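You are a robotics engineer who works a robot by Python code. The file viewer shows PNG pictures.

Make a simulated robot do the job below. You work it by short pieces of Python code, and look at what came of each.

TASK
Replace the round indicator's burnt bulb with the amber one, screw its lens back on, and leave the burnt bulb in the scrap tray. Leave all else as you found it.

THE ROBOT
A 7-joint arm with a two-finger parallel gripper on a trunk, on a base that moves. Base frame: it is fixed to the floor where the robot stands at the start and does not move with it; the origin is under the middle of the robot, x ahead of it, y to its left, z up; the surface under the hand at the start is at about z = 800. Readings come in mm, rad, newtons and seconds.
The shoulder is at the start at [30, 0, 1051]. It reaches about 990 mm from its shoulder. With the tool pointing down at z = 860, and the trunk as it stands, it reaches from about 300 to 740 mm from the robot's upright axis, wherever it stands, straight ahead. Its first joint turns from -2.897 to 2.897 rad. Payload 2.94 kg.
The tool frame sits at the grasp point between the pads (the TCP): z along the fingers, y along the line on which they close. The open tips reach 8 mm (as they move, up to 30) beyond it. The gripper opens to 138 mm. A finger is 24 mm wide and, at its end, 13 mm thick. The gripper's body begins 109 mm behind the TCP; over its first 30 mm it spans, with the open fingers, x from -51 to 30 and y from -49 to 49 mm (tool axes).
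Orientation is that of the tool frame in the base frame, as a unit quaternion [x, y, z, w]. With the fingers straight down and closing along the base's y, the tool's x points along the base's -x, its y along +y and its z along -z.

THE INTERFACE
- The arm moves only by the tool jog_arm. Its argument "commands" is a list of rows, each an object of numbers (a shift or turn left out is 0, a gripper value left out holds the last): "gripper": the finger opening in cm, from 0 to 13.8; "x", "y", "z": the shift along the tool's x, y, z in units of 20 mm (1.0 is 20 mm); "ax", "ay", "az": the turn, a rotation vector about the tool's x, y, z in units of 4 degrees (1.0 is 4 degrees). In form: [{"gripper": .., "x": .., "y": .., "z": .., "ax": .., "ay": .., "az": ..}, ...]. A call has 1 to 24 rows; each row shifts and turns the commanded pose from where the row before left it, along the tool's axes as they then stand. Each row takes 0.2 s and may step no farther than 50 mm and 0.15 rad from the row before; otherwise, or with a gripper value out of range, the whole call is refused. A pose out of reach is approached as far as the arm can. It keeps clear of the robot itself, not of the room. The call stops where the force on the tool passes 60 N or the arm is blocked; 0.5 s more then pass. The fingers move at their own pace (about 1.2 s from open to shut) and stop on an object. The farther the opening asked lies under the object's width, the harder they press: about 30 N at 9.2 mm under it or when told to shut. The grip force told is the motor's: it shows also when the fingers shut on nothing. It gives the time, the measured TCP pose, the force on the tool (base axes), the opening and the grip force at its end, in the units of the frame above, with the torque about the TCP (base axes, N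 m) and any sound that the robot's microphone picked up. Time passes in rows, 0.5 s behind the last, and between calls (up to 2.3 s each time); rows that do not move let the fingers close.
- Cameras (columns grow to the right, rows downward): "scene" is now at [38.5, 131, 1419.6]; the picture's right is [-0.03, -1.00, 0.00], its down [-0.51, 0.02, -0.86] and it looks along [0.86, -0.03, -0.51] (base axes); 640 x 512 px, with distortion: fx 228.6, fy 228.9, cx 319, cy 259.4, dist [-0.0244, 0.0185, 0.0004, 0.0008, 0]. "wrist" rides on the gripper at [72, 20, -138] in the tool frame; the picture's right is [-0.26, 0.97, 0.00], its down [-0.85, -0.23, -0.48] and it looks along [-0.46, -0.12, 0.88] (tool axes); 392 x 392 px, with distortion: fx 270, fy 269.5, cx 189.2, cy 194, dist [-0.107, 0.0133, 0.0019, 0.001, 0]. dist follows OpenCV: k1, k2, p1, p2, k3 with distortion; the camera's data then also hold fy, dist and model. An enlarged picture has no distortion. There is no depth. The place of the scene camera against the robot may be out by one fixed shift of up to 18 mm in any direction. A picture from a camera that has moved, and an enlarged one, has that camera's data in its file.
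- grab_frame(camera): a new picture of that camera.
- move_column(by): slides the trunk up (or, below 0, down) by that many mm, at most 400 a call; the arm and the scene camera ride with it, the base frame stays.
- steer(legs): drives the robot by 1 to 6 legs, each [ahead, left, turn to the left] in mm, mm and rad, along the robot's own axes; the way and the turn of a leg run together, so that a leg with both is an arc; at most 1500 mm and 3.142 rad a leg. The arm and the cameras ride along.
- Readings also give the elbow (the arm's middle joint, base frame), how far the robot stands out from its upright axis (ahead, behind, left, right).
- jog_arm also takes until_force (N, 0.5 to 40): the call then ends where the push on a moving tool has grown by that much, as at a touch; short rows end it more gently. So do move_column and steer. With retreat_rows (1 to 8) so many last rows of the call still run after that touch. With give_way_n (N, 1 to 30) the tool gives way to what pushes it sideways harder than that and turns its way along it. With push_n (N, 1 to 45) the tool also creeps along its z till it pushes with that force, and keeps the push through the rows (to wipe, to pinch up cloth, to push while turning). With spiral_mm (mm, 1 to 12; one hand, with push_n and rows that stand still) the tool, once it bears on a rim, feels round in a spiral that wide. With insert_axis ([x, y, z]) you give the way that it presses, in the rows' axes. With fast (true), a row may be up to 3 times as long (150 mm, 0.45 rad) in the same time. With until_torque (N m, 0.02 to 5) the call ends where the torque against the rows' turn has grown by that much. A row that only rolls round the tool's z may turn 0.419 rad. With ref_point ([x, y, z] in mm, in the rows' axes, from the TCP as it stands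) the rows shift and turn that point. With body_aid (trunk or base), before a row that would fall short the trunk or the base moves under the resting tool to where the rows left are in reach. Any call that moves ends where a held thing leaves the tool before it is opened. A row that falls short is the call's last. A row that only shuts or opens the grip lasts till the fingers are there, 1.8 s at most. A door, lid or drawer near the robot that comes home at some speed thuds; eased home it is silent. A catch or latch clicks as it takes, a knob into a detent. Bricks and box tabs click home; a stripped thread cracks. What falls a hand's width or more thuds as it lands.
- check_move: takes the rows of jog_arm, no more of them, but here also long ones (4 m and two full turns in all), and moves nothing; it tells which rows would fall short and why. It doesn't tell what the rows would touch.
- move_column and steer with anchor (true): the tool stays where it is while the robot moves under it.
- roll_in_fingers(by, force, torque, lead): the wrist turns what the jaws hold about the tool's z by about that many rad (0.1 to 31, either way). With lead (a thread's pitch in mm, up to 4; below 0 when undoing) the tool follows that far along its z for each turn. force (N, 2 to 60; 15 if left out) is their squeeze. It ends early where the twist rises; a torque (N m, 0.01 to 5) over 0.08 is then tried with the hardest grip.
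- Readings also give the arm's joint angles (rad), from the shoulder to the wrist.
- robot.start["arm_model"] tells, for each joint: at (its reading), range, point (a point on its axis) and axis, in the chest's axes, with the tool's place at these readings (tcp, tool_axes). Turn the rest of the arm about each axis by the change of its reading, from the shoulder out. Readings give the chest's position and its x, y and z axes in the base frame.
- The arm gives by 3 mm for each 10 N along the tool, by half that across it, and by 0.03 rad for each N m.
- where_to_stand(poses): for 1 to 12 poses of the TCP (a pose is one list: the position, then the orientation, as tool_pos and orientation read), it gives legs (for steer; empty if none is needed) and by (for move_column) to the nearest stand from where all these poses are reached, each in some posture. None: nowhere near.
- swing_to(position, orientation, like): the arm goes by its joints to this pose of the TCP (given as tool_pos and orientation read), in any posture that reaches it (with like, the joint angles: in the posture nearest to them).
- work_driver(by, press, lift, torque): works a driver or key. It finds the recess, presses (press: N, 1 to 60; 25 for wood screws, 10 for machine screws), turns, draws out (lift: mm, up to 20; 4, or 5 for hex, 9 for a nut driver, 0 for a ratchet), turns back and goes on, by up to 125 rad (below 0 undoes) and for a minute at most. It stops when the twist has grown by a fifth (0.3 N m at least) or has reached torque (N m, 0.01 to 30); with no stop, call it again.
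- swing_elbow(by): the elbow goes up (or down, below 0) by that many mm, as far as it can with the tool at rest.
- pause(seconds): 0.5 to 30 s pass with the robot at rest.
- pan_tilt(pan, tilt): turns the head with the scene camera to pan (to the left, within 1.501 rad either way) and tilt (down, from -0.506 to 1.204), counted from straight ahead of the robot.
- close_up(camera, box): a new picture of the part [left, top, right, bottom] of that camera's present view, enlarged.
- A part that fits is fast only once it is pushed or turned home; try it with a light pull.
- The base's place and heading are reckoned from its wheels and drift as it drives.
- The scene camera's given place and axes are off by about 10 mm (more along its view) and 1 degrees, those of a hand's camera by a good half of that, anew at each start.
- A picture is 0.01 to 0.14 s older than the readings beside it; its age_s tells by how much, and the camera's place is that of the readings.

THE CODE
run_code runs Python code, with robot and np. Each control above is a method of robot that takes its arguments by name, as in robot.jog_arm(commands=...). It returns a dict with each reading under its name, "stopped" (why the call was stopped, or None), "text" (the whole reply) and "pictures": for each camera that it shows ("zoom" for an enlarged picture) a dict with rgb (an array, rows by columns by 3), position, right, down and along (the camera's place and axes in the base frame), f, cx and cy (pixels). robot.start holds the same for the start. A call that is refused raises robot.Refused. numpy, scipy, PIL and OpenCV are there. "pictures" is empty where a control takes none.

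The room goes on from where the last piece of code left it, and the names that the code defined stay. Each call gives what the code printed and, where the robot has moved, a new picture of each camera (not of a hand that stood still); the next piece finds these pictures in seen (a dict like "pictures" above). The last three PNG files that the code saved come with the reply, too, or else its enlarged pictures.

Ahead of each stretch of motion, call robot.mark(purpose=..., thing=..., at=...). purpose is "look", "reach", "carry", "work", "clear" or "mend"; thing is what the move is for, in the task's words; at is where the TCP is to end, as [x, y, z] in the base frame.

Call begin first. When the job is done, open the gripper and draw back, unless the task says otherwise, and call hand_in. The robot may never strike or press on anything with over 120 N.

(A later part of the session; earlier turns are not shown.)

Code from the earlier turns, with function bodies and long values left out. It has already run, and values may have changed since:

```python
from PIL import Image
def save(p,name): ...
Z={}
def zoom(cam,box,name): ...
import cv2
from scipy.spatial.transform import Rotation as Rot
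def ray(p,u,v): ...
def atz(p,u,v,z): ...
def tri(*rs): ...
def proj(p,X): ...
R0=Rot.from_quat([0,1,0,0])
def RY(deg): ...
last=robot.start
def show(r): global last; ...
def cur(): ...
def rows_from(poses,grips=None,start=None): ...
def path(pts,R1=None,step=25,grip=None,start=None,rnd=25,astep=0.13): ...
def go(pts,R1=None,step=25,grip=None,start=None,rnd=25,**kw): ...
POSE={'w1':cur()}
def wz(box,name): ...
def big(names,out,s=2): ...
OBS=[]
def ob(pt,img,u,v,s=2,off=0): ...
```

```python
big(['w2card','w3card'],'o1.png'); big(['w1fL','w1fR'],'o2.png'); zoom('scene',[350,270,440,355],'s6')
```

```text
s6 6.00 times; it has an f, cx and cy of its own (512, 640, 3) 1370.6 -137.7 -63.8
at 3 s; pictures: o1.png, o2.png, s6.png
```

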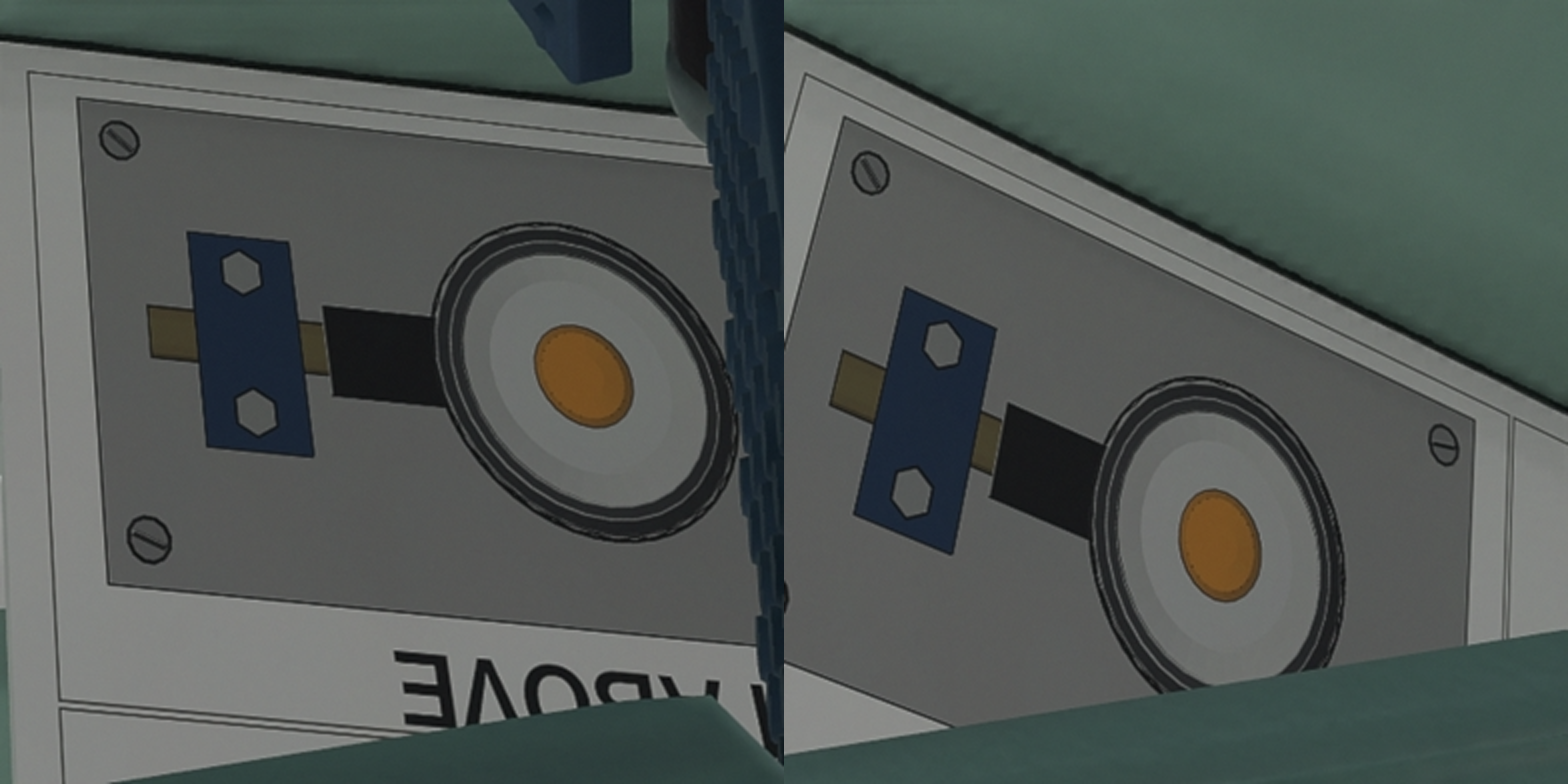

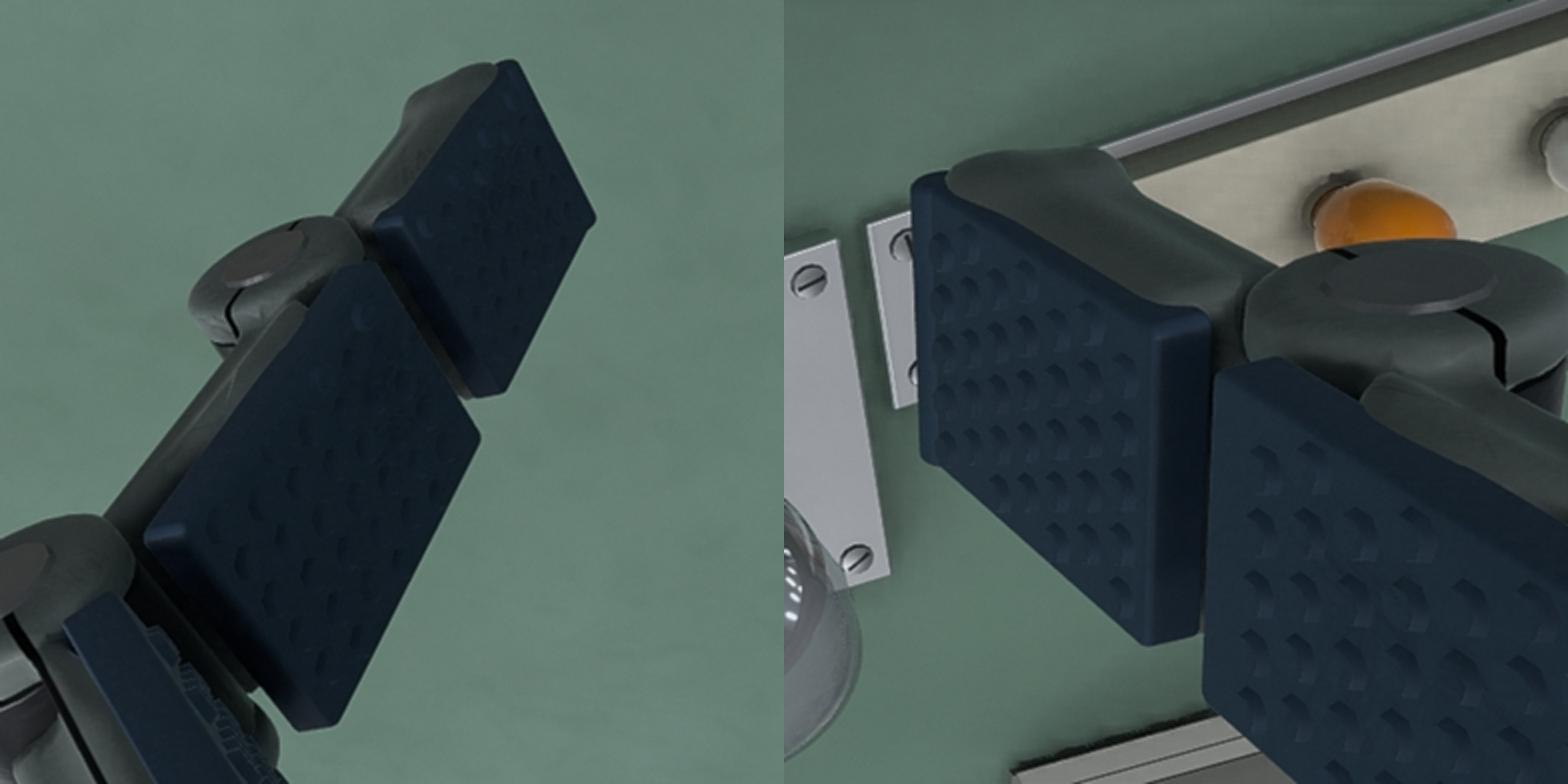

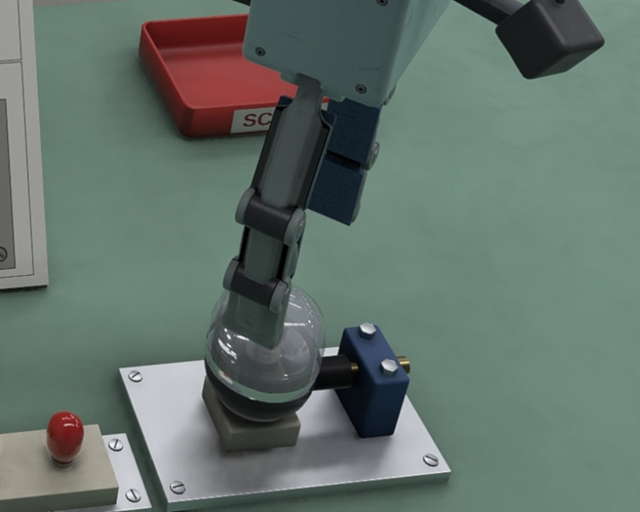

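```python
from scipy.optimize import least_squares
ob('NR','w3a',385,148); ob('FR','w3a',170,637); ob('bN','w3a',385,472); ob('bF','w3a',296,662); ob('cNR','w3a',357,59); ob('cFR','w3a',104,654)
ob('NL','w3b',1389,266,2,784); ob('FL','w3b',1168,581,2,784); ob('cNL','w3b',1446,251,2,784); ob('cFL','w3b',1177,625,2,784); ob('rNR','w3b',1482,328,2,784); ob('rFR','w3b',1379,465,2,784)
ob('l0','w3tray',532,256); ob('l1','w3tray',486,324); ob('l2','w3tray',168,109); ob('l3','w3tray',104,174); ob('l2','w1tray',163,276); ob('l3','w1tray',174,341)
ob('k0','w2card',119,140); ob('k0','w3card',870,173,2,784); ob('k1','w2card',584,376); ob('k1','w3card',1220,545,2,784); ob('k2','w2card',257,412); ob('k2','w3card',912,492,2,784)
FOBS=[] # set, img, sx, sy, u, v
def fob(st,img,sx,sy,u,v,off=0): FOBS.append((st,img,sx,sy,(u-off+.5)/2-.5,(v+.5)/2-.5))
for st,L,Rr,a in [('t138','w1fL','w1fR',[(515,61),(597,220),(912,180),(921,461)]),('t90','w3fL','w3fR',[(453,69),(529,252),(962,120),(988,330)]),
                  ('b138','w1fL','w1fR',[(402,215),(506,392),(1156,322),(1146,646)]),('b90','w3fL','w3fR',[(381,213),(469,415),(1083,228),(1102,472)]),('m90','w3fL','w3fR',[(240,497),(366,724),(1305,458),(1310,749)])]:
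    fob(st,L,1,-1,*a[0]); fob(st,L,-1,-1,*a[1]); fob(st,Rr,1,1,*a[2],784); fob(st,Rr,-1,1,*a[3],784)
import re
def vid(n): return re.match(r'w\d+',n).group(0)
def camR(p): return Rot.from_matrix(np.array([p['right'],p['down'],p['along']]).T)
names=['w1','w2a','w3a']
RC=Rot.concatenate([POSE[n][1].inv()*camR(Z[n]) for n in names]).mean()
TCs=[(camR(Z[n])*RC.inv()).inv().apply(Z[n]['position']-POSE[n][0]) for n in names]; print(TCs); TC=np.mean(TCs,0)
def toolpose(p):
    R=camR(p)*RC.inv(); return p['position']-R.apply(TC),R
def pin(p,c): return np.array([p['cx']+p['f']*c[0]/c[2],p['cy']+p['f']*c[1]/c[2]])
def BA(usef=True,verbose=True):
    global CAL,PTS,VE,FS
    pts=[k for k in sorted({o[0] for o in OBS}) if len({vid(o[1]) for o in OBS if o[0]==k})>1]
    views=sorted({vid(o[1]) for o in OBS}); sets=sorted({o[0] for o in FOBS})
    X0=[tri(*[ray(Z[i],u,v) for p,i,u,v in OBS if p==k])[0] for k in pts]
    F0=[[12,int(s[1:])/2,10] for s in sets]
    TP={o[1]:toolpose(Z[o[1]]) for o in OBS}; TP={k:(a,b.as_matrix()) for k,(a,b) in TP.items()}
    def unpack(x):
        a=6+6*len(views); b=a+3*len(pts)
        return x[:6],dict(zip(views,x[6:a].reshape(-1,6))),dict(zip(pts,x[a:b].reshape(-1,3))),dict(zip(sets,x[b:].reshape(-1,3)))
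    def res(x):
        c,ve,P,F=unpack(x); out=[c[:3]/4,c[3:]/0.5]
        Rc=(RC*Rot.from_rotvec(np.radians(c[3:]))).as_matrix(); tc=TC+c[:3]
        VR={v:Rot.from_rotvec(np.radians(e[3:])).as_matrix() for v,e in ve.items()}
        for v in views: out+=[ve[v][:3]/0.25,ve[v][3:]/0.08]
        for k,i,u,v in OBS:
            if k not in P: continue
            t,R=TP[i]; R=R@VR[vid(i)]; t=t+ve[vid(i)][:3]
            q=Rc.T@(R.T@(P[k]-t)-tc); out.append((pin(Z[i],q)-[u,v])/Z[i]['f']/0.0007)
        for s,i,sx,sy,u,v in FOBS:
            q=Rc.T@(F[s]*[sx,sy,1]-tc); out.append((pin(Z[i],q)-[u,v])/Z[i]['f']/(0.002 if usef else 1))
        for s in sets:
            if s[0] in 'tb': out.append([(F[s][1]-int(s[1:])/2-0.3)/0.7])
        for g in (['NR','NL','FR','FL'],['cNR','cNL','cFR','cFL'],['bN','bF'],['rNR','rFR']):
            z=np.array([P[k][2] for k in g]); out.append((z-z.mean())/0.1)
        return np.concatenate(out)
    s=least_squares(res,np.r_[np.zeros(6+6*len(views)),np.ravel(X0),np.ravel(F0)])
    CAL,VE,PTS,FS=unpack(s.x); sd=np.sqrt(np.diag(np.linalg.inv(s.jac.T@s.jac)))
    print('cost',2*s.cost,'dof',len(s.fun)-len(s.x),'cal',CAL,'sd',sd[:6])
    if verbose:
        print(VE); print(FS); SD=unpack(sd)[2]
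        for k in pts: print(k,PTS[k],SD[k])
BA(False,False); print(PTS['NL']); BA()
```

```text
[array([  72.73,   20.11, -139.88]), array([  72.73,   20.45, -139.94]), array([  72.81,   19.8 , -139.97])]
cost 20.91853435447473 dof 84 cal [ -1.65 -11.82   0.08  -0.55  -0.05  -0.02] sd [1.71 1.65 3.99 0.2  0.23 0.35]
[504.58 -41.22 804.14]
cost 34.839974388240186 dof 84 cal [ -1.09 -10.07   0.25  -0.57  -0.14  -0.04] sd [0.55 0.32 3.98 0.12 0.1  0.06]
{'w1': array([-0.06,  0.01,  0.03,  0.02, -0.03,  0.  ]), 'w2': array([ 0.03, -0.27, -0.19,  0.05,  0.07,  0.06]), 'w3': array([ 0.03,  0.26,  0.17, -0.04, -0.05, -0.05])}
{'b138': array([ 11.79,  69.76, -25.23]), 'b90': array([11.69, 45.85, -8.56]), 'm90': array([ 11.45,  46.74, -48.57]), 't138': array([11.88, 68.38,  6.19]), 't90': array([11.73, 44.53, 22.97])}
FL [576.89 -34.18 805.78] [0.71 0.68 4.17]
FR [ 589.67 -173.02  805.78] [0.76 0.52 4.17]
NL [503.03 -41.2  805.77] [0.55 0.6  4.17]
NR [ 515.99 -179.82  805.77] [0.6  0.46 4.17]
bF [ 563.81 -153.32  854.21] [0.68 0.43 4.2 ]
bN [ 537.96 -155.79  854.21] [0.61 0.41 4.2 ]
cFL [583.82 -26.12 804.77] [0.73 0.7  4.16]
cFR [ 597.99 -179.8   804.77] [0.79 0.53 4.16]
cNL [495.05 -34.49 804.78] [0.54 0.61 4.16]
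cNR [ 509.48 -188.04  804.78] [0.59 0.46 4.16]
k0 [661.71  34.61 818.98] [3.   2.5  5.93]
k1 [674.   137.36 855.98] [2.21 2.71 4.9 ]
k2 [689.43  63.86 867.84] [2.79 2.41 5.08]
l0 [ 792.01 -147.31  805.8 ] [4.68 0.75 5.9 ]
l1 [ 794.88 -147.23  823.02] [4.71 0.74 5.76]
l2 [ 798.61 -216.69  806.17] [3.46 0.99 5.07]
l3 [ 801.72 -216.95  823.17] [3.42 0.97 4.95]
rFR [534.45 -14.31 799.38] [0.76 0.95 4.54]
rNR [502.21 -17.23 799.38] [0.62 0.92 4.54]
at 3 s; pictures: none, as the robot has not moved
```

```python
import inspect
ZP=(1.6,0.6)
def BA(usef=True,verbose=True):
    global CAL,PTS,VE,FS
    pts=[k for k in sorted({o[0] for o in OBS}) if len({vid(o[1]) for o in OBS if o[0]==k})>1]
    views=sorted({vid(o[1]) for o in OBS}); sets=sorted({o[0] for o in FOBS})
    X0=[PTS[k] if k in PTS else tri(*[ray(cc(i),u,v) for p,i,u,v in OBS if p==k])[0] for k in pts]
    F0=[[12,int(s[1:])/2,10] for s in sets]
    TP={o[1]:toolpose(Z[o[1]]) for o in OBS}; TP={k:(a,b.as_matrix()) for k,(a,b) in TP.items()}
    def unpack(x):
        a=6+6*len(views); b=a+3*len(pts)
        return x[:6],dict(zip(views,x[6:a].reshape(-1,6))),dict(zip(pts,x[a:b].reshape(-1,3))),dict(zip(sets,x[b:].reshape(-1,3)))
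    def res(x):
        c,ve,P,F=unpack(x); out=[c[:2]/6,[(c[2]-ZP[0])/ZP[1]],c[3:]/0.5]
        Rc=(RC*Rot.from_rotvec(np.radians(c[3:]))).as_matrix(); tc=TC+c[:3]
        VR={v:Rot.from_rotvec(np.radians(e[3:])).as_matrix() for v,e in ve.items()}
        for v in views: out+=[ve[v][:3]/0.25,ve[v][3:]/0.08]
        for k,i,u,v in OBS:
            if k not in P: continue
            t,R=TP[i]; R=R@VR[vid(i)]; t=t+ve[vid(i)][:3]
            q=Rc.T@(R.T@(P[k]-t)-tc); out.append((pin(Z[i],q)-[u,v])/Z[i]['f']/0.0005)
        for s,i,sx,sy,u,v in FOBS:
            q=Rc.T@(F[s]*[sx,sy,1]-tc); out.append((pin(Z[i],q)-[u,v])/Z[i]['f']/(0.002 if usef else 1))
        for s in sets:
            if s[0] in 'tb': out.append([(F[s][1]-int(s[1:])/2-0.3)/0.7])
        for g in (['NR','NL','FR','FL'],['cNR','cNL','cFR','cFL'],['bN','bF'],['rNR','rFR','rNL','rFL']):
            z=np.array([P[k][2] for k in g if k in P]); out.append((z-z.mean())/0.1)
        return np.concatenate(out)
    s=least_squares(res,np.r_[CAL,np.zeros(6*len(views)),np.ravel(X0),np.ravel(F0)])
    CAL,VE,PTS,FS=unpack(s.x); sd=np.sqrt(np.diag(np.linalg.inv(s.jac.T@s.jac)))
    print('cost',2*s.cost,'dof',len(s.fun)-len(s.x),'cal',CAL,'sd',sd[:6])
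    if verbose:
        print(VE); print(FS); SD=unpack(sd)[2]
        for k in pts: print(k,PTS[k],SD[k])
def tp(n):
    t,R=toolpose(Z[n]); e=VE.get(vid(n),np.zeros(6)); return t+e[:3],R*Rot.from_rotvec(np.radians(e[3:]))
def cc(n,tool=False):
    p=dict(Z[n])
    if n[0]=='w':
        t,R=(np.zeros(3),Rot.identity()) if tool else tp(n)
        M=(R*RC*Rot.from_rotvec(np.radians(CAL[3:]))).as_matrix(); p['position']=t+R.apply(TC+CAL[:3])
    else:
        M=(camR(p)*Rot.from_rotvec(np.radians(SCAL[3:]))).as_matrix(); p['position']=p['position']+SCAL[:3]
    p['right'],p['down'],p['along']=M.T; return p
BA()
SOBS=[('NL','s3',150,421),('NR','s3',534,379),('FL','s3',86,252),('bN','s3',470.5,235.5),('bF','s3',437.5,179.5),('rNR','s3',83,433),('rFR','s3',56.5,355.5),('cNL','s3',135,445),('cNR','s3',564,397),('cFL','s3',61,240),
('l0','s5',270,364),('l1','s5',275,324),('l2','s5',438,350),('l3','s5',446,310)]
def SBA():
    global SCAL
    def f(x):
        global SCAL
        SCAL=x; return np.concatenate([x[:3]/12,x[3:]/1]+[(proj(cc(i),PTS[k])[0]-[u,v])/(5 if k[0]=='l' else 0.8) for k,i,u,v in SOBS])
    s=least_squares(f,np.zeros(6)); SCAL=s.x; print('scene',SCAL,2*s.cost)
SBA()
def circ(c,r,z,n=90):
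    a=np.linspace(0,2*np.pi,n); return np.c_[c[0]+r*np.cos(a),c[1]+r*np.sin(a),np.full(n,z)]
def overlay(n,curves,s=2,tool=False):
    im=cv2.resize(Z[n]['rgb'],None,fx=s,fy=s,interpolation=cv2.INTER_CUBIC).copy(); p=cc(n,tool)
    cols=[(255,0,0),(0,255,0),(255,255,0),(0,255,255),(255,0,255),(255,128,0)]
    for j,C in enumerate(curves):
        for q in (proj(p,C)+.5)*s-.5: cv2.circle(im,(int(round(q[0]*16)),int(round(q[1]*16))),12,cols[j%6],-1,cv2.LINE_AA,4)
    return im
def U(u,v,off=0,s=2): return (u-off+.5)/s-.5,(v+.5)/s-.5
print(tri(ray(cc('w1'),264,245),ray(cc('w2b'),*U(1030,483,784)),ray(cc('w3lens'),*U(1177,412,784)),ray(cc('s3'),283,208)))
# card plan view: lens centre in the plate
zoom('scene',[290,283,348,322],'s7')
```

```text
cost 38.85857131332313 dof 84 cal [ -1.16 -10.16   1.6   -0.55  -0.11  -0.05] sd [0.53 0.31 0.6  0.12 0.09 0.06]
{'w1': array([-0.1 ,  0.01,  0.03,  0.03, -0.03, -0.  ]), 'w2': array([ 0.07, -0.3 , -0.26,  0.04,  0.07,  0.06]), 'w3': array([ 0.02,  0.29,  0.22, -0.05, -0.05, -0.05])}
{'b138': array([ 11.78,  69.71, -23.94]), 'b90': array([11.68, 45.81, -7.28]), 'm90': array([ 11.44,  46.69, -47.28]), 't138': array([11.87, 68.34,  7.47]), 't90': array([11.72, 44.5 , 24.24])}
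FL [576.86 -34.08 804.37] [0.65 0.64 1.12]
FR [ 589.67 -172.93  804.37] [0.7  0.5  1.12]
NL [503.   -41.11 804.35] [0.51 0.57 1.11]
NR [ 515.99 -179.76  804.36] [0.57 0.44 1.11]
bF [ 563.88 -153.25  852.7 ] [0.62 0.41 1.18]
bN [ 538.02 -155.73  852.69] [0.56 0.39 1.18]
cFL [583.78 -26.01 803.37] [0.67 0.66 1.11]
cFR [ 597.99 -179.7   803.36] [0.73 0.51 1.11]
cNL [495.02 -34.41 803.38] [0.51 0.58 1.1 ]
cNR [ 509.48 -187.97  803.38] [0.57 0.44 1.1 ]
k0 [661.36  34.49 818.  ] [2.21 1.88 3.26]
k1 [673.7  137.18 854.89] [1.69 2.1  2.24]
k2 [689.02  63.67 866.83] [2.08 1.84 2.41]
l0 [ 791.82 -147.15  804.49] [3.57 0.73 3.3 ]
l1 [ 794.67 -147.07  821.71] [3.59 0.72 3.17]
l2 [ 798.69 -216.54  804.65] [2.68 0.87 2.45]
l3 [ 801.82 -216.8   821.63] [2.63 0.86 2.32]
rFR [534.33 -14.33 798.3 ] [0.65 0.8  1.71]
rNR [502.12 -17.26 798.3 ] [0.56 0.77 1.71]
scene [ 2.71 12.06 -4.79  0.08  0.16 -0.38] 58.17051922201052
(array([545.12, -88.79, 863.02]), [1.63, 0.35, 0.8, 1.91])
s7 11.01 times; it has an f, cx and cy of its own (512, 640, 3) 2518.0 320.4 -218.5
at 3 s; pictures: s7.png
```

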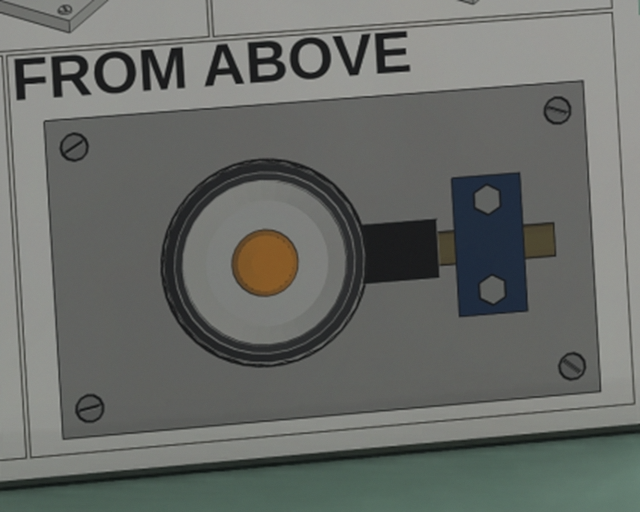

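```python
H,_=cv2.findHomography(np.array([[74,146.5],[557,110],[572,366],[89.5,408]],float),np.array([PTS[k][:2] for k in ['FL','FR','NR','NL']]))
h=lambda u,v: cv2.perspectiveTransform(np.array([[[u,v]]],float),H).ravel()
C=h(265,262.5); print(C,h(487,199),h(492,290),[np.linalg.norm(h(u,v)-C) for u,v in [(232,264),(161,266),(183,266),(174,266)]])
sil={'s3':[(275,100),(240,108),(215,135),(200,170),(192,210),(320,108),(350,130),(368,165),(375,205),(372,230)],
 'w3lens':[U(*a,784) for a in [(878,440),(890,510),(960,650),(1060,719),(1170,741),(1290,713),(1440,583),(1476,440),(1464,350),(893,340)]],
 'w2b':[U(*a,784) for a in [(1030,719),(930,692),(850,605),(820,500),(1130,692),(1205,615),(1240,490)]],
 'w1':[(270,321),(340,255),(225,303),(320,298)]}
def prof(x):
    cx,cy,r,z1,hh,n=x
    t=np.linspace(0,np.pi/2,30); return [(r,z) for z in np.linspace(850,z1,8)]+[(r*np.cos(a)**(2/n),z1+hh*np.sin(a)**(2/n)) for a in t[:-1]]
def silres(P,n,pts,tool=False):
    q=proj(cc(n,tool),P); from scipy.spatial import ConvexHull
    E=ConvexHull(q).equations; return (np.array(pts)@E[:,:2].T+E[:,2]).max(1)
def f(x):
    P=np.vstack([circ(x[:2],r,z) for r,z in prof(x)])
    return np.concatenate([silres(P,n,p) for n,p in sil.items()]+[[(x[5]-2)*5]])
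s=least_squares(f,[545,-89,29,865,20,2.1],diff_step=1e-5); print(s.x,s.fun)
LX=s.x
cur_=[circ(LX[:2],LX[2],z) for z in (845,850,855,860,865)]
Image.fromarray(overlay('s3',cur_)).save('o1.png')
Image.fromarray(np.hstack([overlay('w2b',cur_),overlay('w3lens',cur_)])).save('o2.png')
```

```text
[544.71 -89.66] [ 563.72 -153.28] [ 537.61 -155.61] [np.float64(9.456362827347), np.float64(29.715531743298914), np.float64(23.452309787118047), np.float64(26.015539982887045)]
[545.12 -89.43  29.3  869.25  29.64   2.34] [-1.87 -0.56 -3.41 -1.43 -0.91 -0.46 -0.47 -2.72  0.95  3.43  0.49 -0.83
  2.67  2.76  1.81 -1.16  1.01  0.33 -0.39  0.04  1.41  0.15 -2.6  -0.36
  0.73 -1.6   0.76  0.48  0.59 -3.42 -0.94  1.71]
at 3 s; pictures: o1.png, o2.png
```

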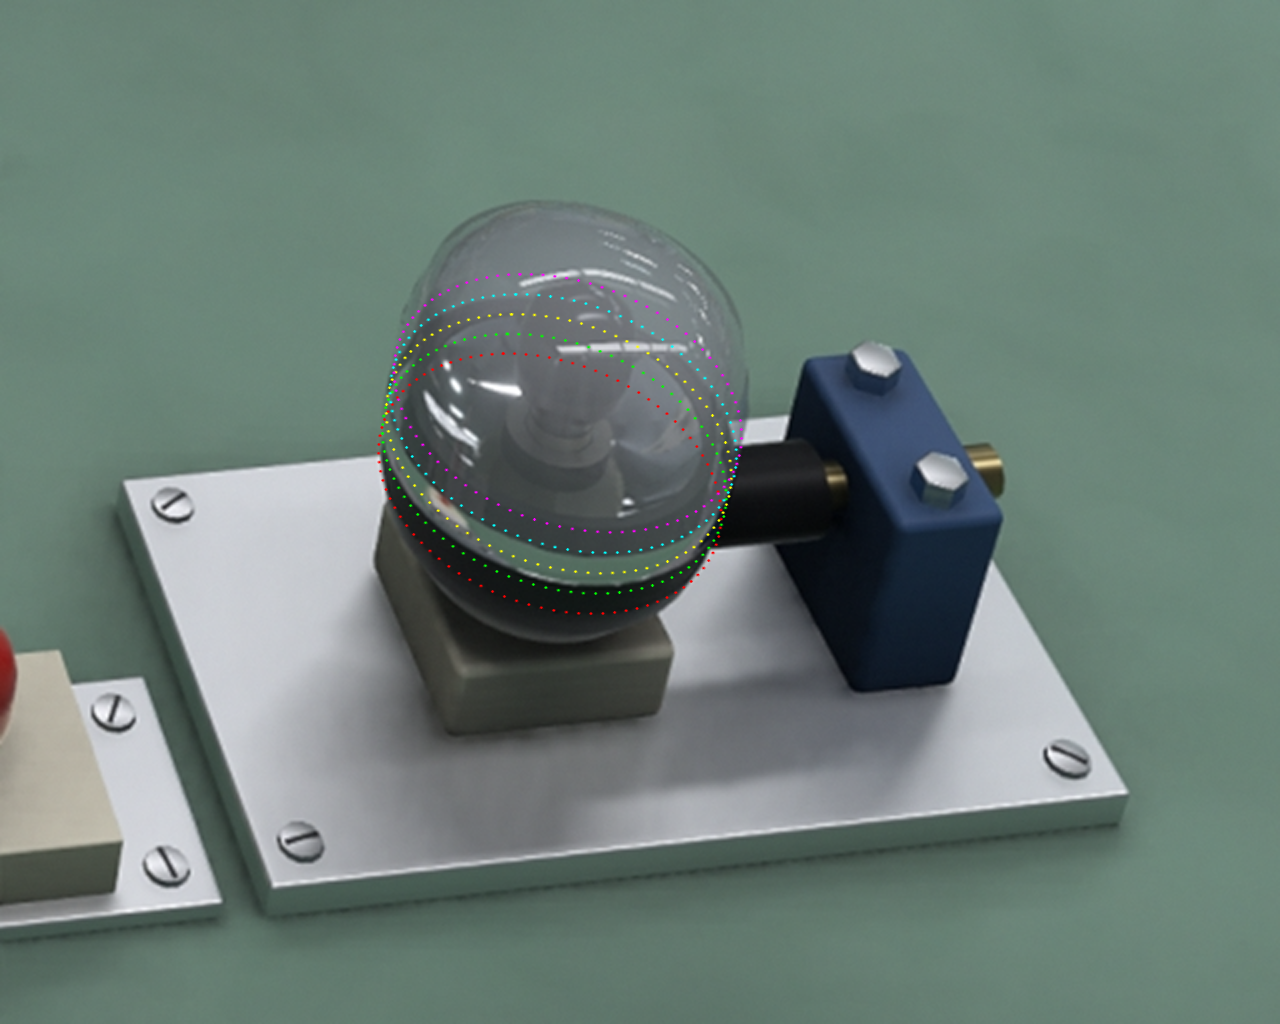

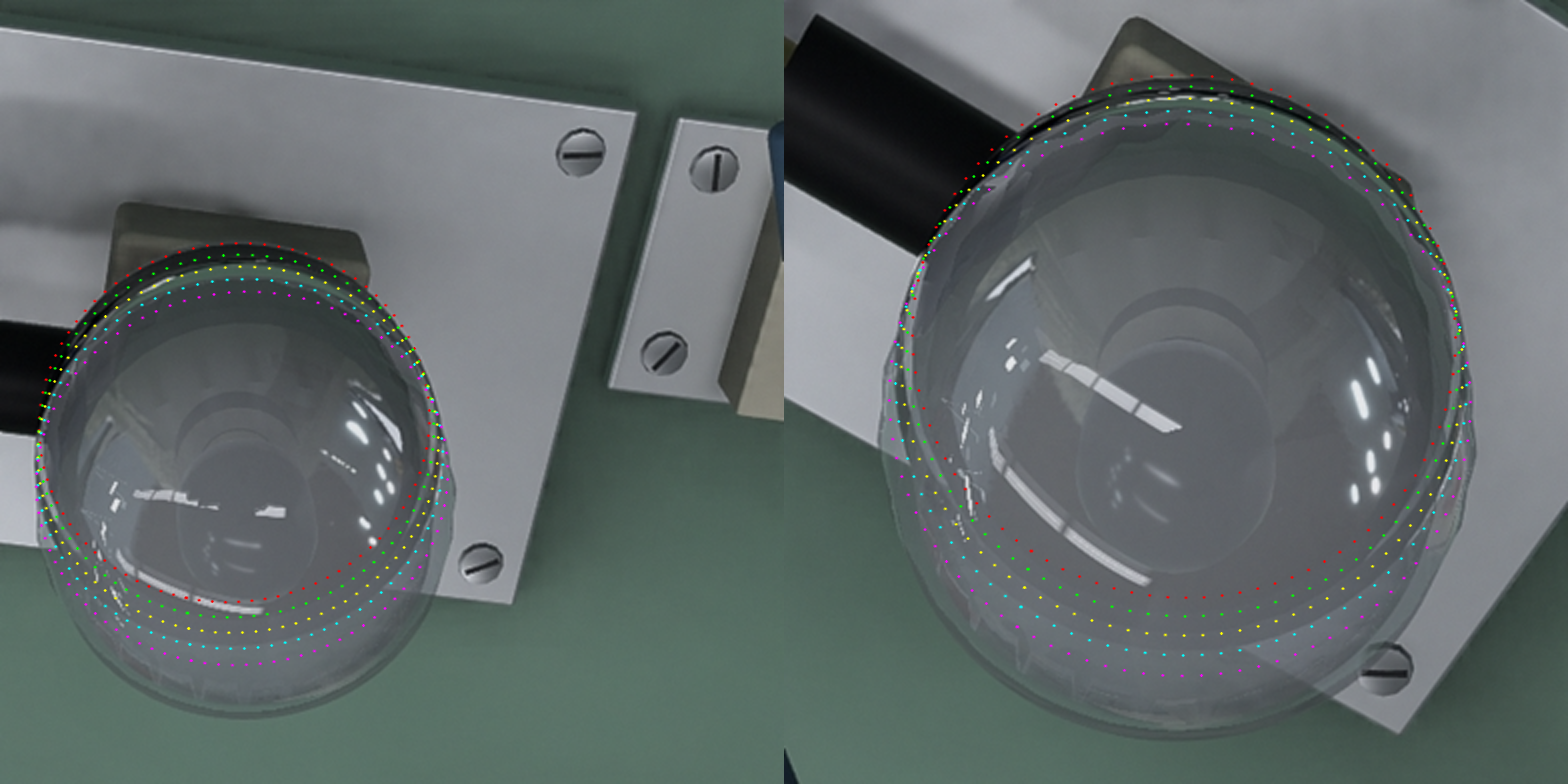

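```python
C=np.array([544.9,-89.5])
rows=path([[C[0],C[1],935],[C[0],C[1],885.5]],RY(-52),step=12,grip=76,rnd=14)
print(robot.check_move(commands=rows))
robot.mark(purpose='reach',thing='lens',at=[544.9,-89.5,885.5])
r=show(robot.jog_arm(commands=rows))
wz([125,105,275,255],'w4a'); zoom('scene',[355,300,425,356],'s8')
print(toolpose(Z['w4a'])[0],np.degrees((R0.inv()*toolpose(Z['w4a'])[1]).as_rotvec()))
Image.fromarray(overlay('w4a',[circ(C,29.3,z) for z in (852,870)])).save('o1.png')
```

```text
{'stopped': None, 'text': 'every row is in reach', 'every row is in reach': '', 'pictures': {}}
{'t': 5.7, 'stopped': None, 'tool_pos': [544.7, -88.0, 885.3], 'orientation': [-0.44, 0.898, 0.0, -0.002], 'contact_force': [0.1, -0.6, -0.7], 'wrist_torque': [0.01, 0.01, -0.03], 'finger_gap': 75.5, 'grasp_force': 0.1, 'joint angles': [0.236, 0.562, 0.091, 1.644, -0.059, 0.941, -1.035]}
    rot [  0.     0.24 -52.21]
w4a 2.56 times; it has an f, cx and cy of its own (392, 392, 3) 690.0 167.4 233.5
s8 9.07 times; it has an f, cx and cy of its own (512, 640, 3) 2072.7 -326.2 -367.6
[545.   -87.79 884.29] [ -0.12   0.25 -52.25]
at 6 s; pictures: scene, wrist, w4a.png, s8.png, o1.png
```

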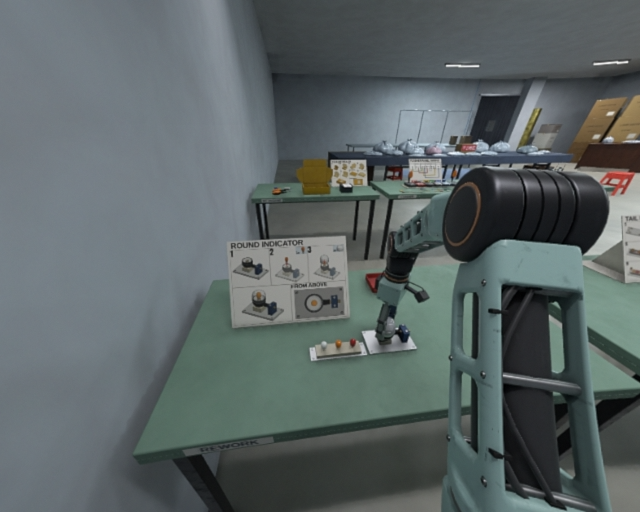

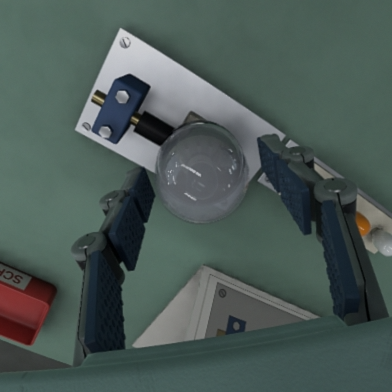

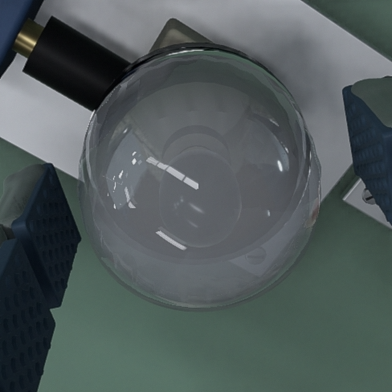

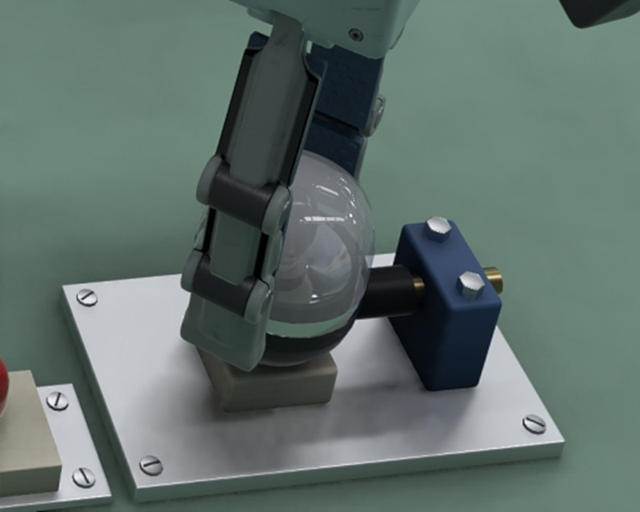

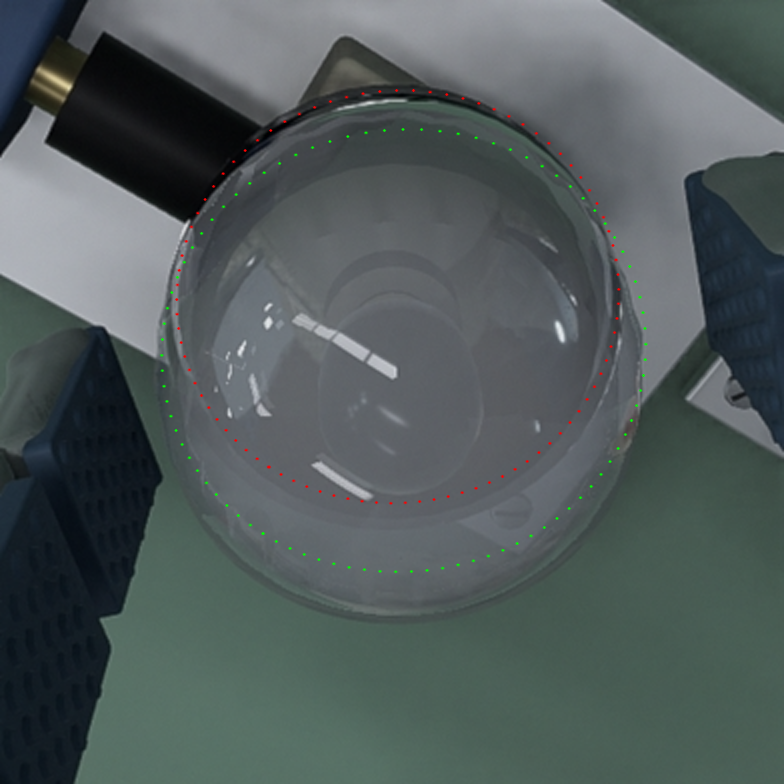

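```python
wz([65,20,175,150],'w4b'); wz([330,180,392,270],'w4rack'); wz([0,255,75,350],'w4tray'); wz([190,260,270,335],'w4card')
big(['w4b','w4rack'],'o1.png'); big(['w4tray','w4card'],'o2.png'); print(last['text'])
```

```text
w4b 2.71 times; it has an f, cx and cy of its own (392, 392, 3) 731.3 397.4 511.8
w4rack 4.05 times; it has an f, cx and cy of its own (392, 392, 3) 1094.4 -538.9 61.9
w4tray 3.59 times; it has an f, cx and cy of its own (392, 392, 3) 969.0 781.2 -224.6
w4card 4.72 times; it has an f, cx and cy of its own (392, 392, 3) 1274.5 -3.7 -306.7
t: 5.7
tool_pos: [544.7, -88.0, 885.3]
orientation: [-0.44, 0.898, 0.0, -0.002]
contact_force: [0.1, -0.6, -0.7]
wrist_torque: [0.01, 0.01, -0.03]
finger_gap: 75.5
grasp_force: 0.1
joint angles: [0.236, 0.562, 0.091, 1.644, -0.059, 0.941, -1.035]
elbow: [244.7, -51.1, 1338.0]
joints allow a turn about the tool's z of: [4.887, -2.618]
trunk travel left (down, up): [-271.0, 182.0]
robot x, y, heading: [0.1, 1.7, -0.002]
stands out: [601.0, 283.0, 283.0, 283.0]
chest position: [-0.3, 0.4, 1050.8]
chest axes: [[1.0, 0.0, 0.0], [0.0, 1.0, 0.0], [0.0, 0.0, 1.0]]
head pan, tilt: [-0.033, 0.538]
at 6 s; pictures: w4card.png, o1.png, o2.png
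```

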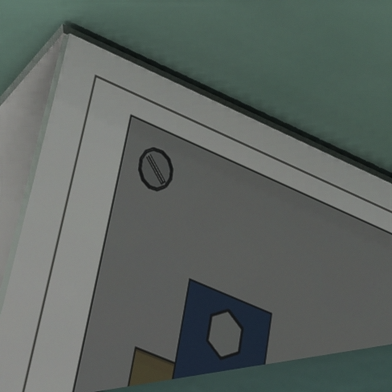

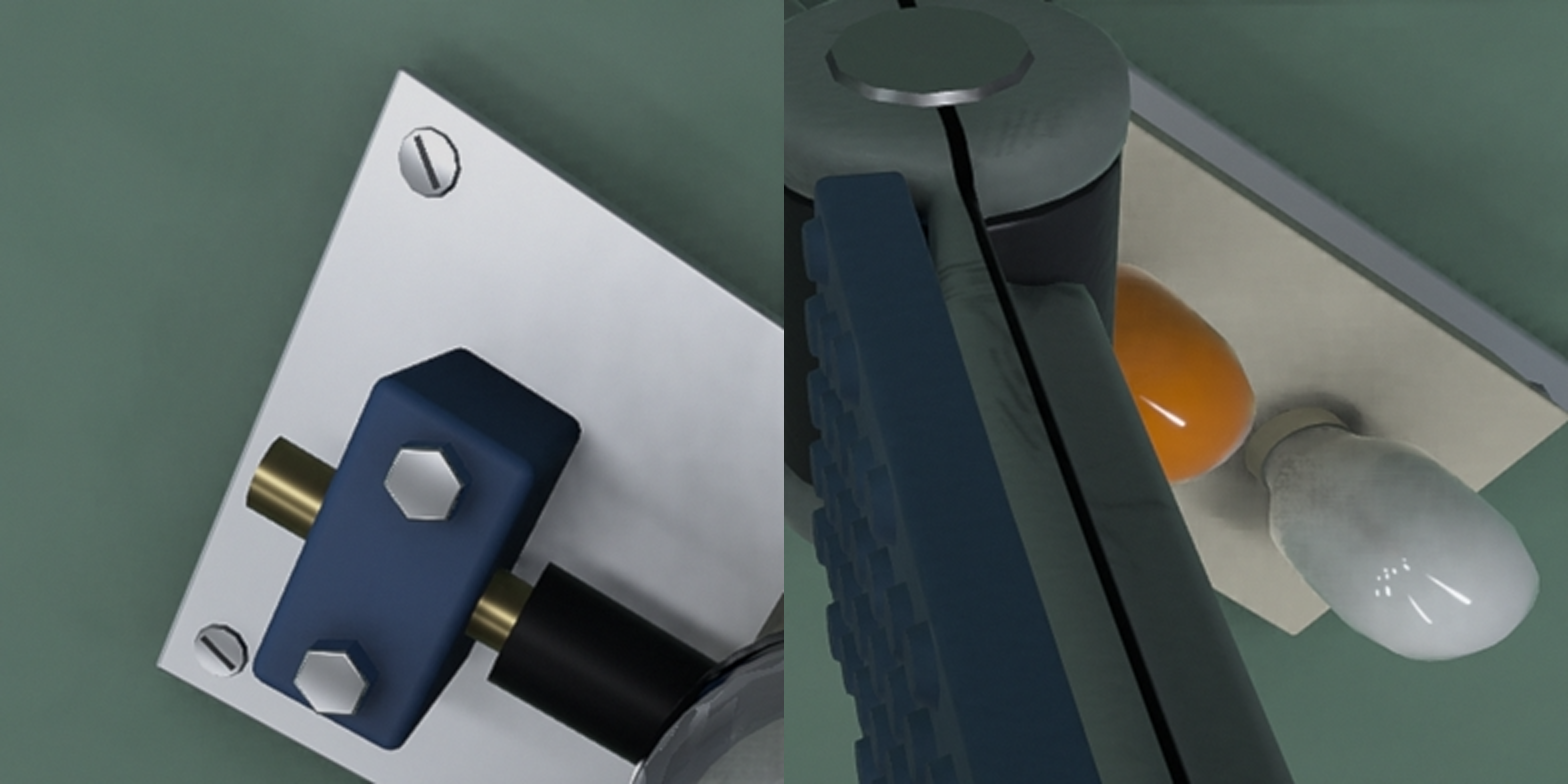

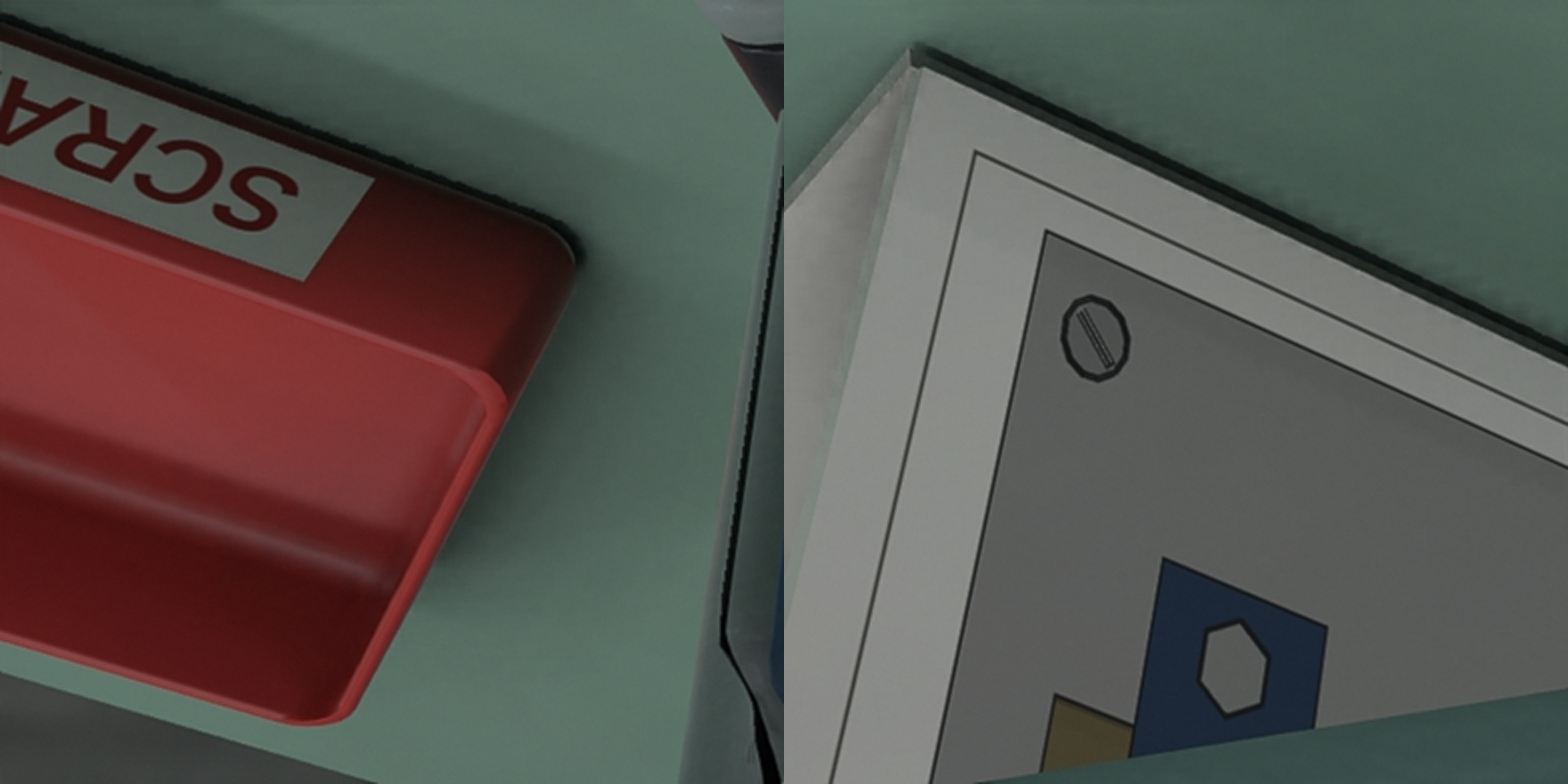

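```python
ob('NR','w4b',429,162); ob('FR','w4b',221,650); ob('bN','w4b',423,484); ob('bF','w4b',330,682); ob('cNR','w4b',400,68); ob('cFR','w4b',157,665)
ob('FL','w4a',512,512); ob('l0','w4tray',375,179); ob('l1','w4tray',304,281); ob('k0','w4card',1095.5,338,2,784)
BA(); SBA()
H,_=cv2.findHomography(np.array([[74,146.5],[557,110],[572,366],[89.5,408]],float),np.array([PTS[k][:2] for k in ['FL','FR','NR','NL']])); print(h(265,262.5))
sil['w4a']=[U(*a) for a in [(157,390),(397,623),(643,385),(200,522),(590,530),(290,598),(500,602)]]
s=least_squares(f,LX,diff_step=1e-5); print(s.x,s.fun)
print(tp('w4a')[0],tp('w4b')[0], toolpose(seen['wrist'])[0], toolpose(last['pictures']['wrist'])[0] if last['pictures'] else None)
```

```text
cost 49.23061936969797 dof 104 cal [-0.83 -9.93  1.62 -0.66 -0.17 -0.06] sd [0.48 0.28 0.6  0.09 0.08 0.06]
{'w1': array([-0.19,  0.05,  0.07,  0.02, -0.01,  0.01]), 'w2': array([ 0.14, -0.32, -0.28,  0.05,  0.08,  0.03]), 'w3': array([ 0.34,  0.23,  0.12, -0.04, -0.01, -0.09]), 'w4': array([-0.28,  0.04,  0.09,  0.04, -0.07,  0.02])}
{'b138': array([ 11.82,  69.85, -23.8 ]), 'b90': array([11.71, 45.9 , -7.16]), 'm90': array([ 11.48,  46.83, -47.14]), 't138': array([11.89, 68.42,  7.57]), 't90': array([11.74, 44.55, 24.3 ])}
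FL [577.72 -33.98 803.55] [0.46 0.51 0.89]
FR [ 590.55 -173.19  803.55] [0.51 0.41 0.89]
NL [503.59 -41.06 803.54] [0.38 0.44 0.89]
NR [ 516.68 -180.06  803.54] [0.43 0.36 0.89]
bF [ 564.64 -153.47  852.03] [0.51 0.34 1.02]
bN [ 538.67 -155.9   852.03] [0.46 0.33 1.02]
cFL [584.52 -25.96 802.77] [0.49 0.52 0.9 ]
cFR [ 598.8  -179.99  802.76] [0.53 0.42 0.9 ]
cNL [495.54 -34.42 802.78] [0.38 0.45 0.9 ]
cNR [ 510.07 -188.29  802.78] [0.43 0.36 0.89]
k0 [662.06  34.67 817.68] [0.87 0.88 1.34]
k1 [674.27 137.37 854.8 ] [1.6  1.96 2.06]
k2 [689.71  63.86 866.7 ] [2.   1.74 2.27]
l0 [ 797.82 -147.37  799.85] [1.88 0.62 1.8 ]
l1 [ 797.76 -147.3   819.92] [1.71 0.61 1.59]
l2 [ 801.42 -217.18  803.12] [2.38 0.76 2.21]
l3 [ 804.46 -217.42  820.29] [2.35 0.75 2.09]
rFR [534.94 -14.26 797.66] [0.53 0.69 1.59]
rNR [502.66 -17.22 797.66] [0.44 0.67 1.59]
scene [ 1.65 11.23 -4.1   0.1   0.07 -0.36] 55.238316012023866
[545.46 -89.75]
[545.7  -89.48  29.35 868.55  30.03   2.34] [-1.82 -0.48 -3.38 -1.52 -0.88 -0.35 -0.26 -2.42  1.19  3.57  0.58 -0.74
  2.74  2.84  1.9  -0.98  1.31  0.63 -0.19  0.08  1.44  0.15 -2.6  -0.42
  0.86 -1.33  1.05  0.55  0.72 -3.33 -0.89 -1.11 -0.31 -0.9   0.09 -0.95
 -0.09  0.06  1.68]
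[544.72 -87.75 884.38] [544.72 -87.75 884.38] [545.   -87.79 884.29] None
at 6 s; pictures: none, as the robot has not moved
```

```python
C=np.array([545.5,-89.7])
CMD=[np.array([544.7,-88.0,885.3]),R0*Rot.from_rotvec(np.radians([-0.12,0.2,-52.15]))]
def jog(rows,**kw):
    r=show(robot.jog_arm(commands=rows,**kw))
    if r['stopped'] or 'push_n' in kw or 'give_way_n' in kw: CMD[:]=cur()
    else:
        for w in rows:
            CMD[0]=CMD[0]+CMD[1].apply([20*w.get(k,0) for k in 'xyz']); CMD[1]=CMD[1]*Rot.from_rotvec(np.radians([4*w.get(k,0) for k in ('ax','ay','az')]))
    print('    cmd',CMD[0],np.degrees((R0.inv()*CMD[1]).as_rotvec()),'F tool',cur()[1].inv().apply(r['contact_force']))
    return r
def go(pts,R1=None,step=25,grip=None,rnd=25,extra=[],**kw):
    return jog(path(pts,R1,step,grip,tuple(CMD),rnd)+extra,**kw)
def to(p,R=None,g=None): return rows_from([(np.array(p,float),CMD[1] if R is None else R)],[g],tuple(CMD))
STILL=dict(x=0.0)
r=jog(to([C[0],C[1],885.0],RY(-52),66)+[dict(gripper=5.2),STILL,STILL,STILL])
```

```text
{'t': 7.0, 'stopped': None, 'tool_pos': [544.2, -90.1, 884.8], 'orientation': [-0.44, 0.898, 0.001, -0.002], 'contact_force': [0.4, 2.8, 0.7], 'wrist_torque': [0.06, 0.02, -0.01], 'finger_gap': 57.6, 'grasp_force': 15.6, 'joint angles': [0.239, 0.565, 0.091, 1.639, -0.058, 0.944, -1.04]}
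    rot [ -0.12   0.24 -52.21]
    cmd [545.5 -89.7 885. ] [ -0.  -0. -52.] F tool [-2.46  1.4  -0.7 ]
at 7 s; pictures: scene, wrist
```

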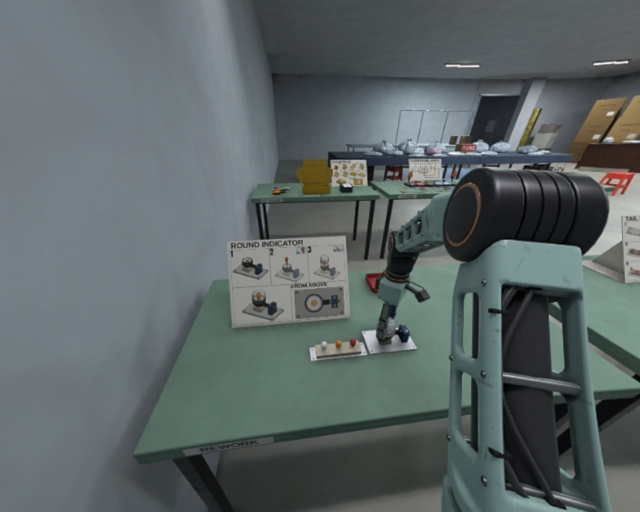

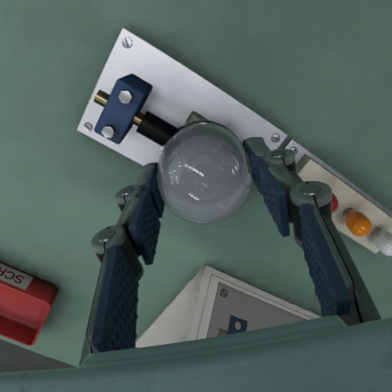

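```python
zoom('scene',[365,305,415,345],'s9'); wz([140,110,270,240],'w5a'); wz([65,20,175,150],'w5b')
robot.mark(purpose='work',thing='lens',at=[545.5,-89.7,887])
r=show(robot.roll_in_fingers(by=-6.28,force=16,torque=1.0,lead=-2.0)); print(r['text'])
zoom('scene',[365,305,415,345],'s10'); wz([140,110,270,240],'w6a')
big(['s9','s10'],'o1.png',1); big(['w5a','w6a'],'o2.png')
```

```text
s9 12.69 times; it has an f, cx and cy of its own (512, 640, 3) 2901.7 -584.1 -578.6
w5a 2.96 times; it has an f, cx and cy of its own (392, 392, 3) 798.1 147.9 254.2
w5b 2.71 times; it has an f, cx and cy of its own (392, 392, 3) 731.3 397.4 511.8
{'t': 24.2, 'stopped': None, 'tool_pos': [545.0, -90.0, 889.4], 'orientation': [-0.442, 0.897, 0.007, 0.002], 'contact_force': [-0.6, 0.7, 0.1], 'wrist_torque': [-0.01, 0.02, -0.01], 'finger_gap': 71.5, 'grasp_force': 0.2, 'joint angles': [0.325, 0.565, 0.197, 1.634, -0.113, 0.96, -1.007]}
    rot [ -0.83  -0.24 -52.46]
t: 24.2
tool_pos: [545.0, -90.0, 889.4]
orientation: [-0.442, 0.897, 0.007, 0.002]
contact_force: [-0.6, 0.7, 0.1]
mean force: [-0.09, 0.47, -1.46]
wrist_torque: [-0.01, 0.02, -0.01]
finger_gap: 71.5
grasp_force: 0.2
joint angles: [0.325, 0.565, 0.197, 1.634, -0.113, 0.96, -1.007]
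elbow: [243.8, -63.2, 1336.9]
trunk travel left (down, up): [-271.0, 183.0]
robot x, y, heading: [0.1, 1.7, -0.002]
stands out: [601.0, 283.0, 283.0, 283.0]
chest position: [0.0, 0.4, 1050.0]
chest axes: [[1.0, 0.0, 0.0], [0.0, 1.0, 0.0], [0.0, 0.0, 1.0]]
head pan, tilt: [-0.033, 0.538]
fingers rolled: -6.283
strokes: 4
s10 12.69 times; it has an f, cx and cy of its own (512, 640, 3) 2901.7 -584.1 -578.6
w6a 2.96 times; it has an f, cx and cy of its own (392, 392, 3) 798.1 147.9 254.2
at 24 s; pictures: scene, wrist, w6a.png, o1.png, o2.png
```

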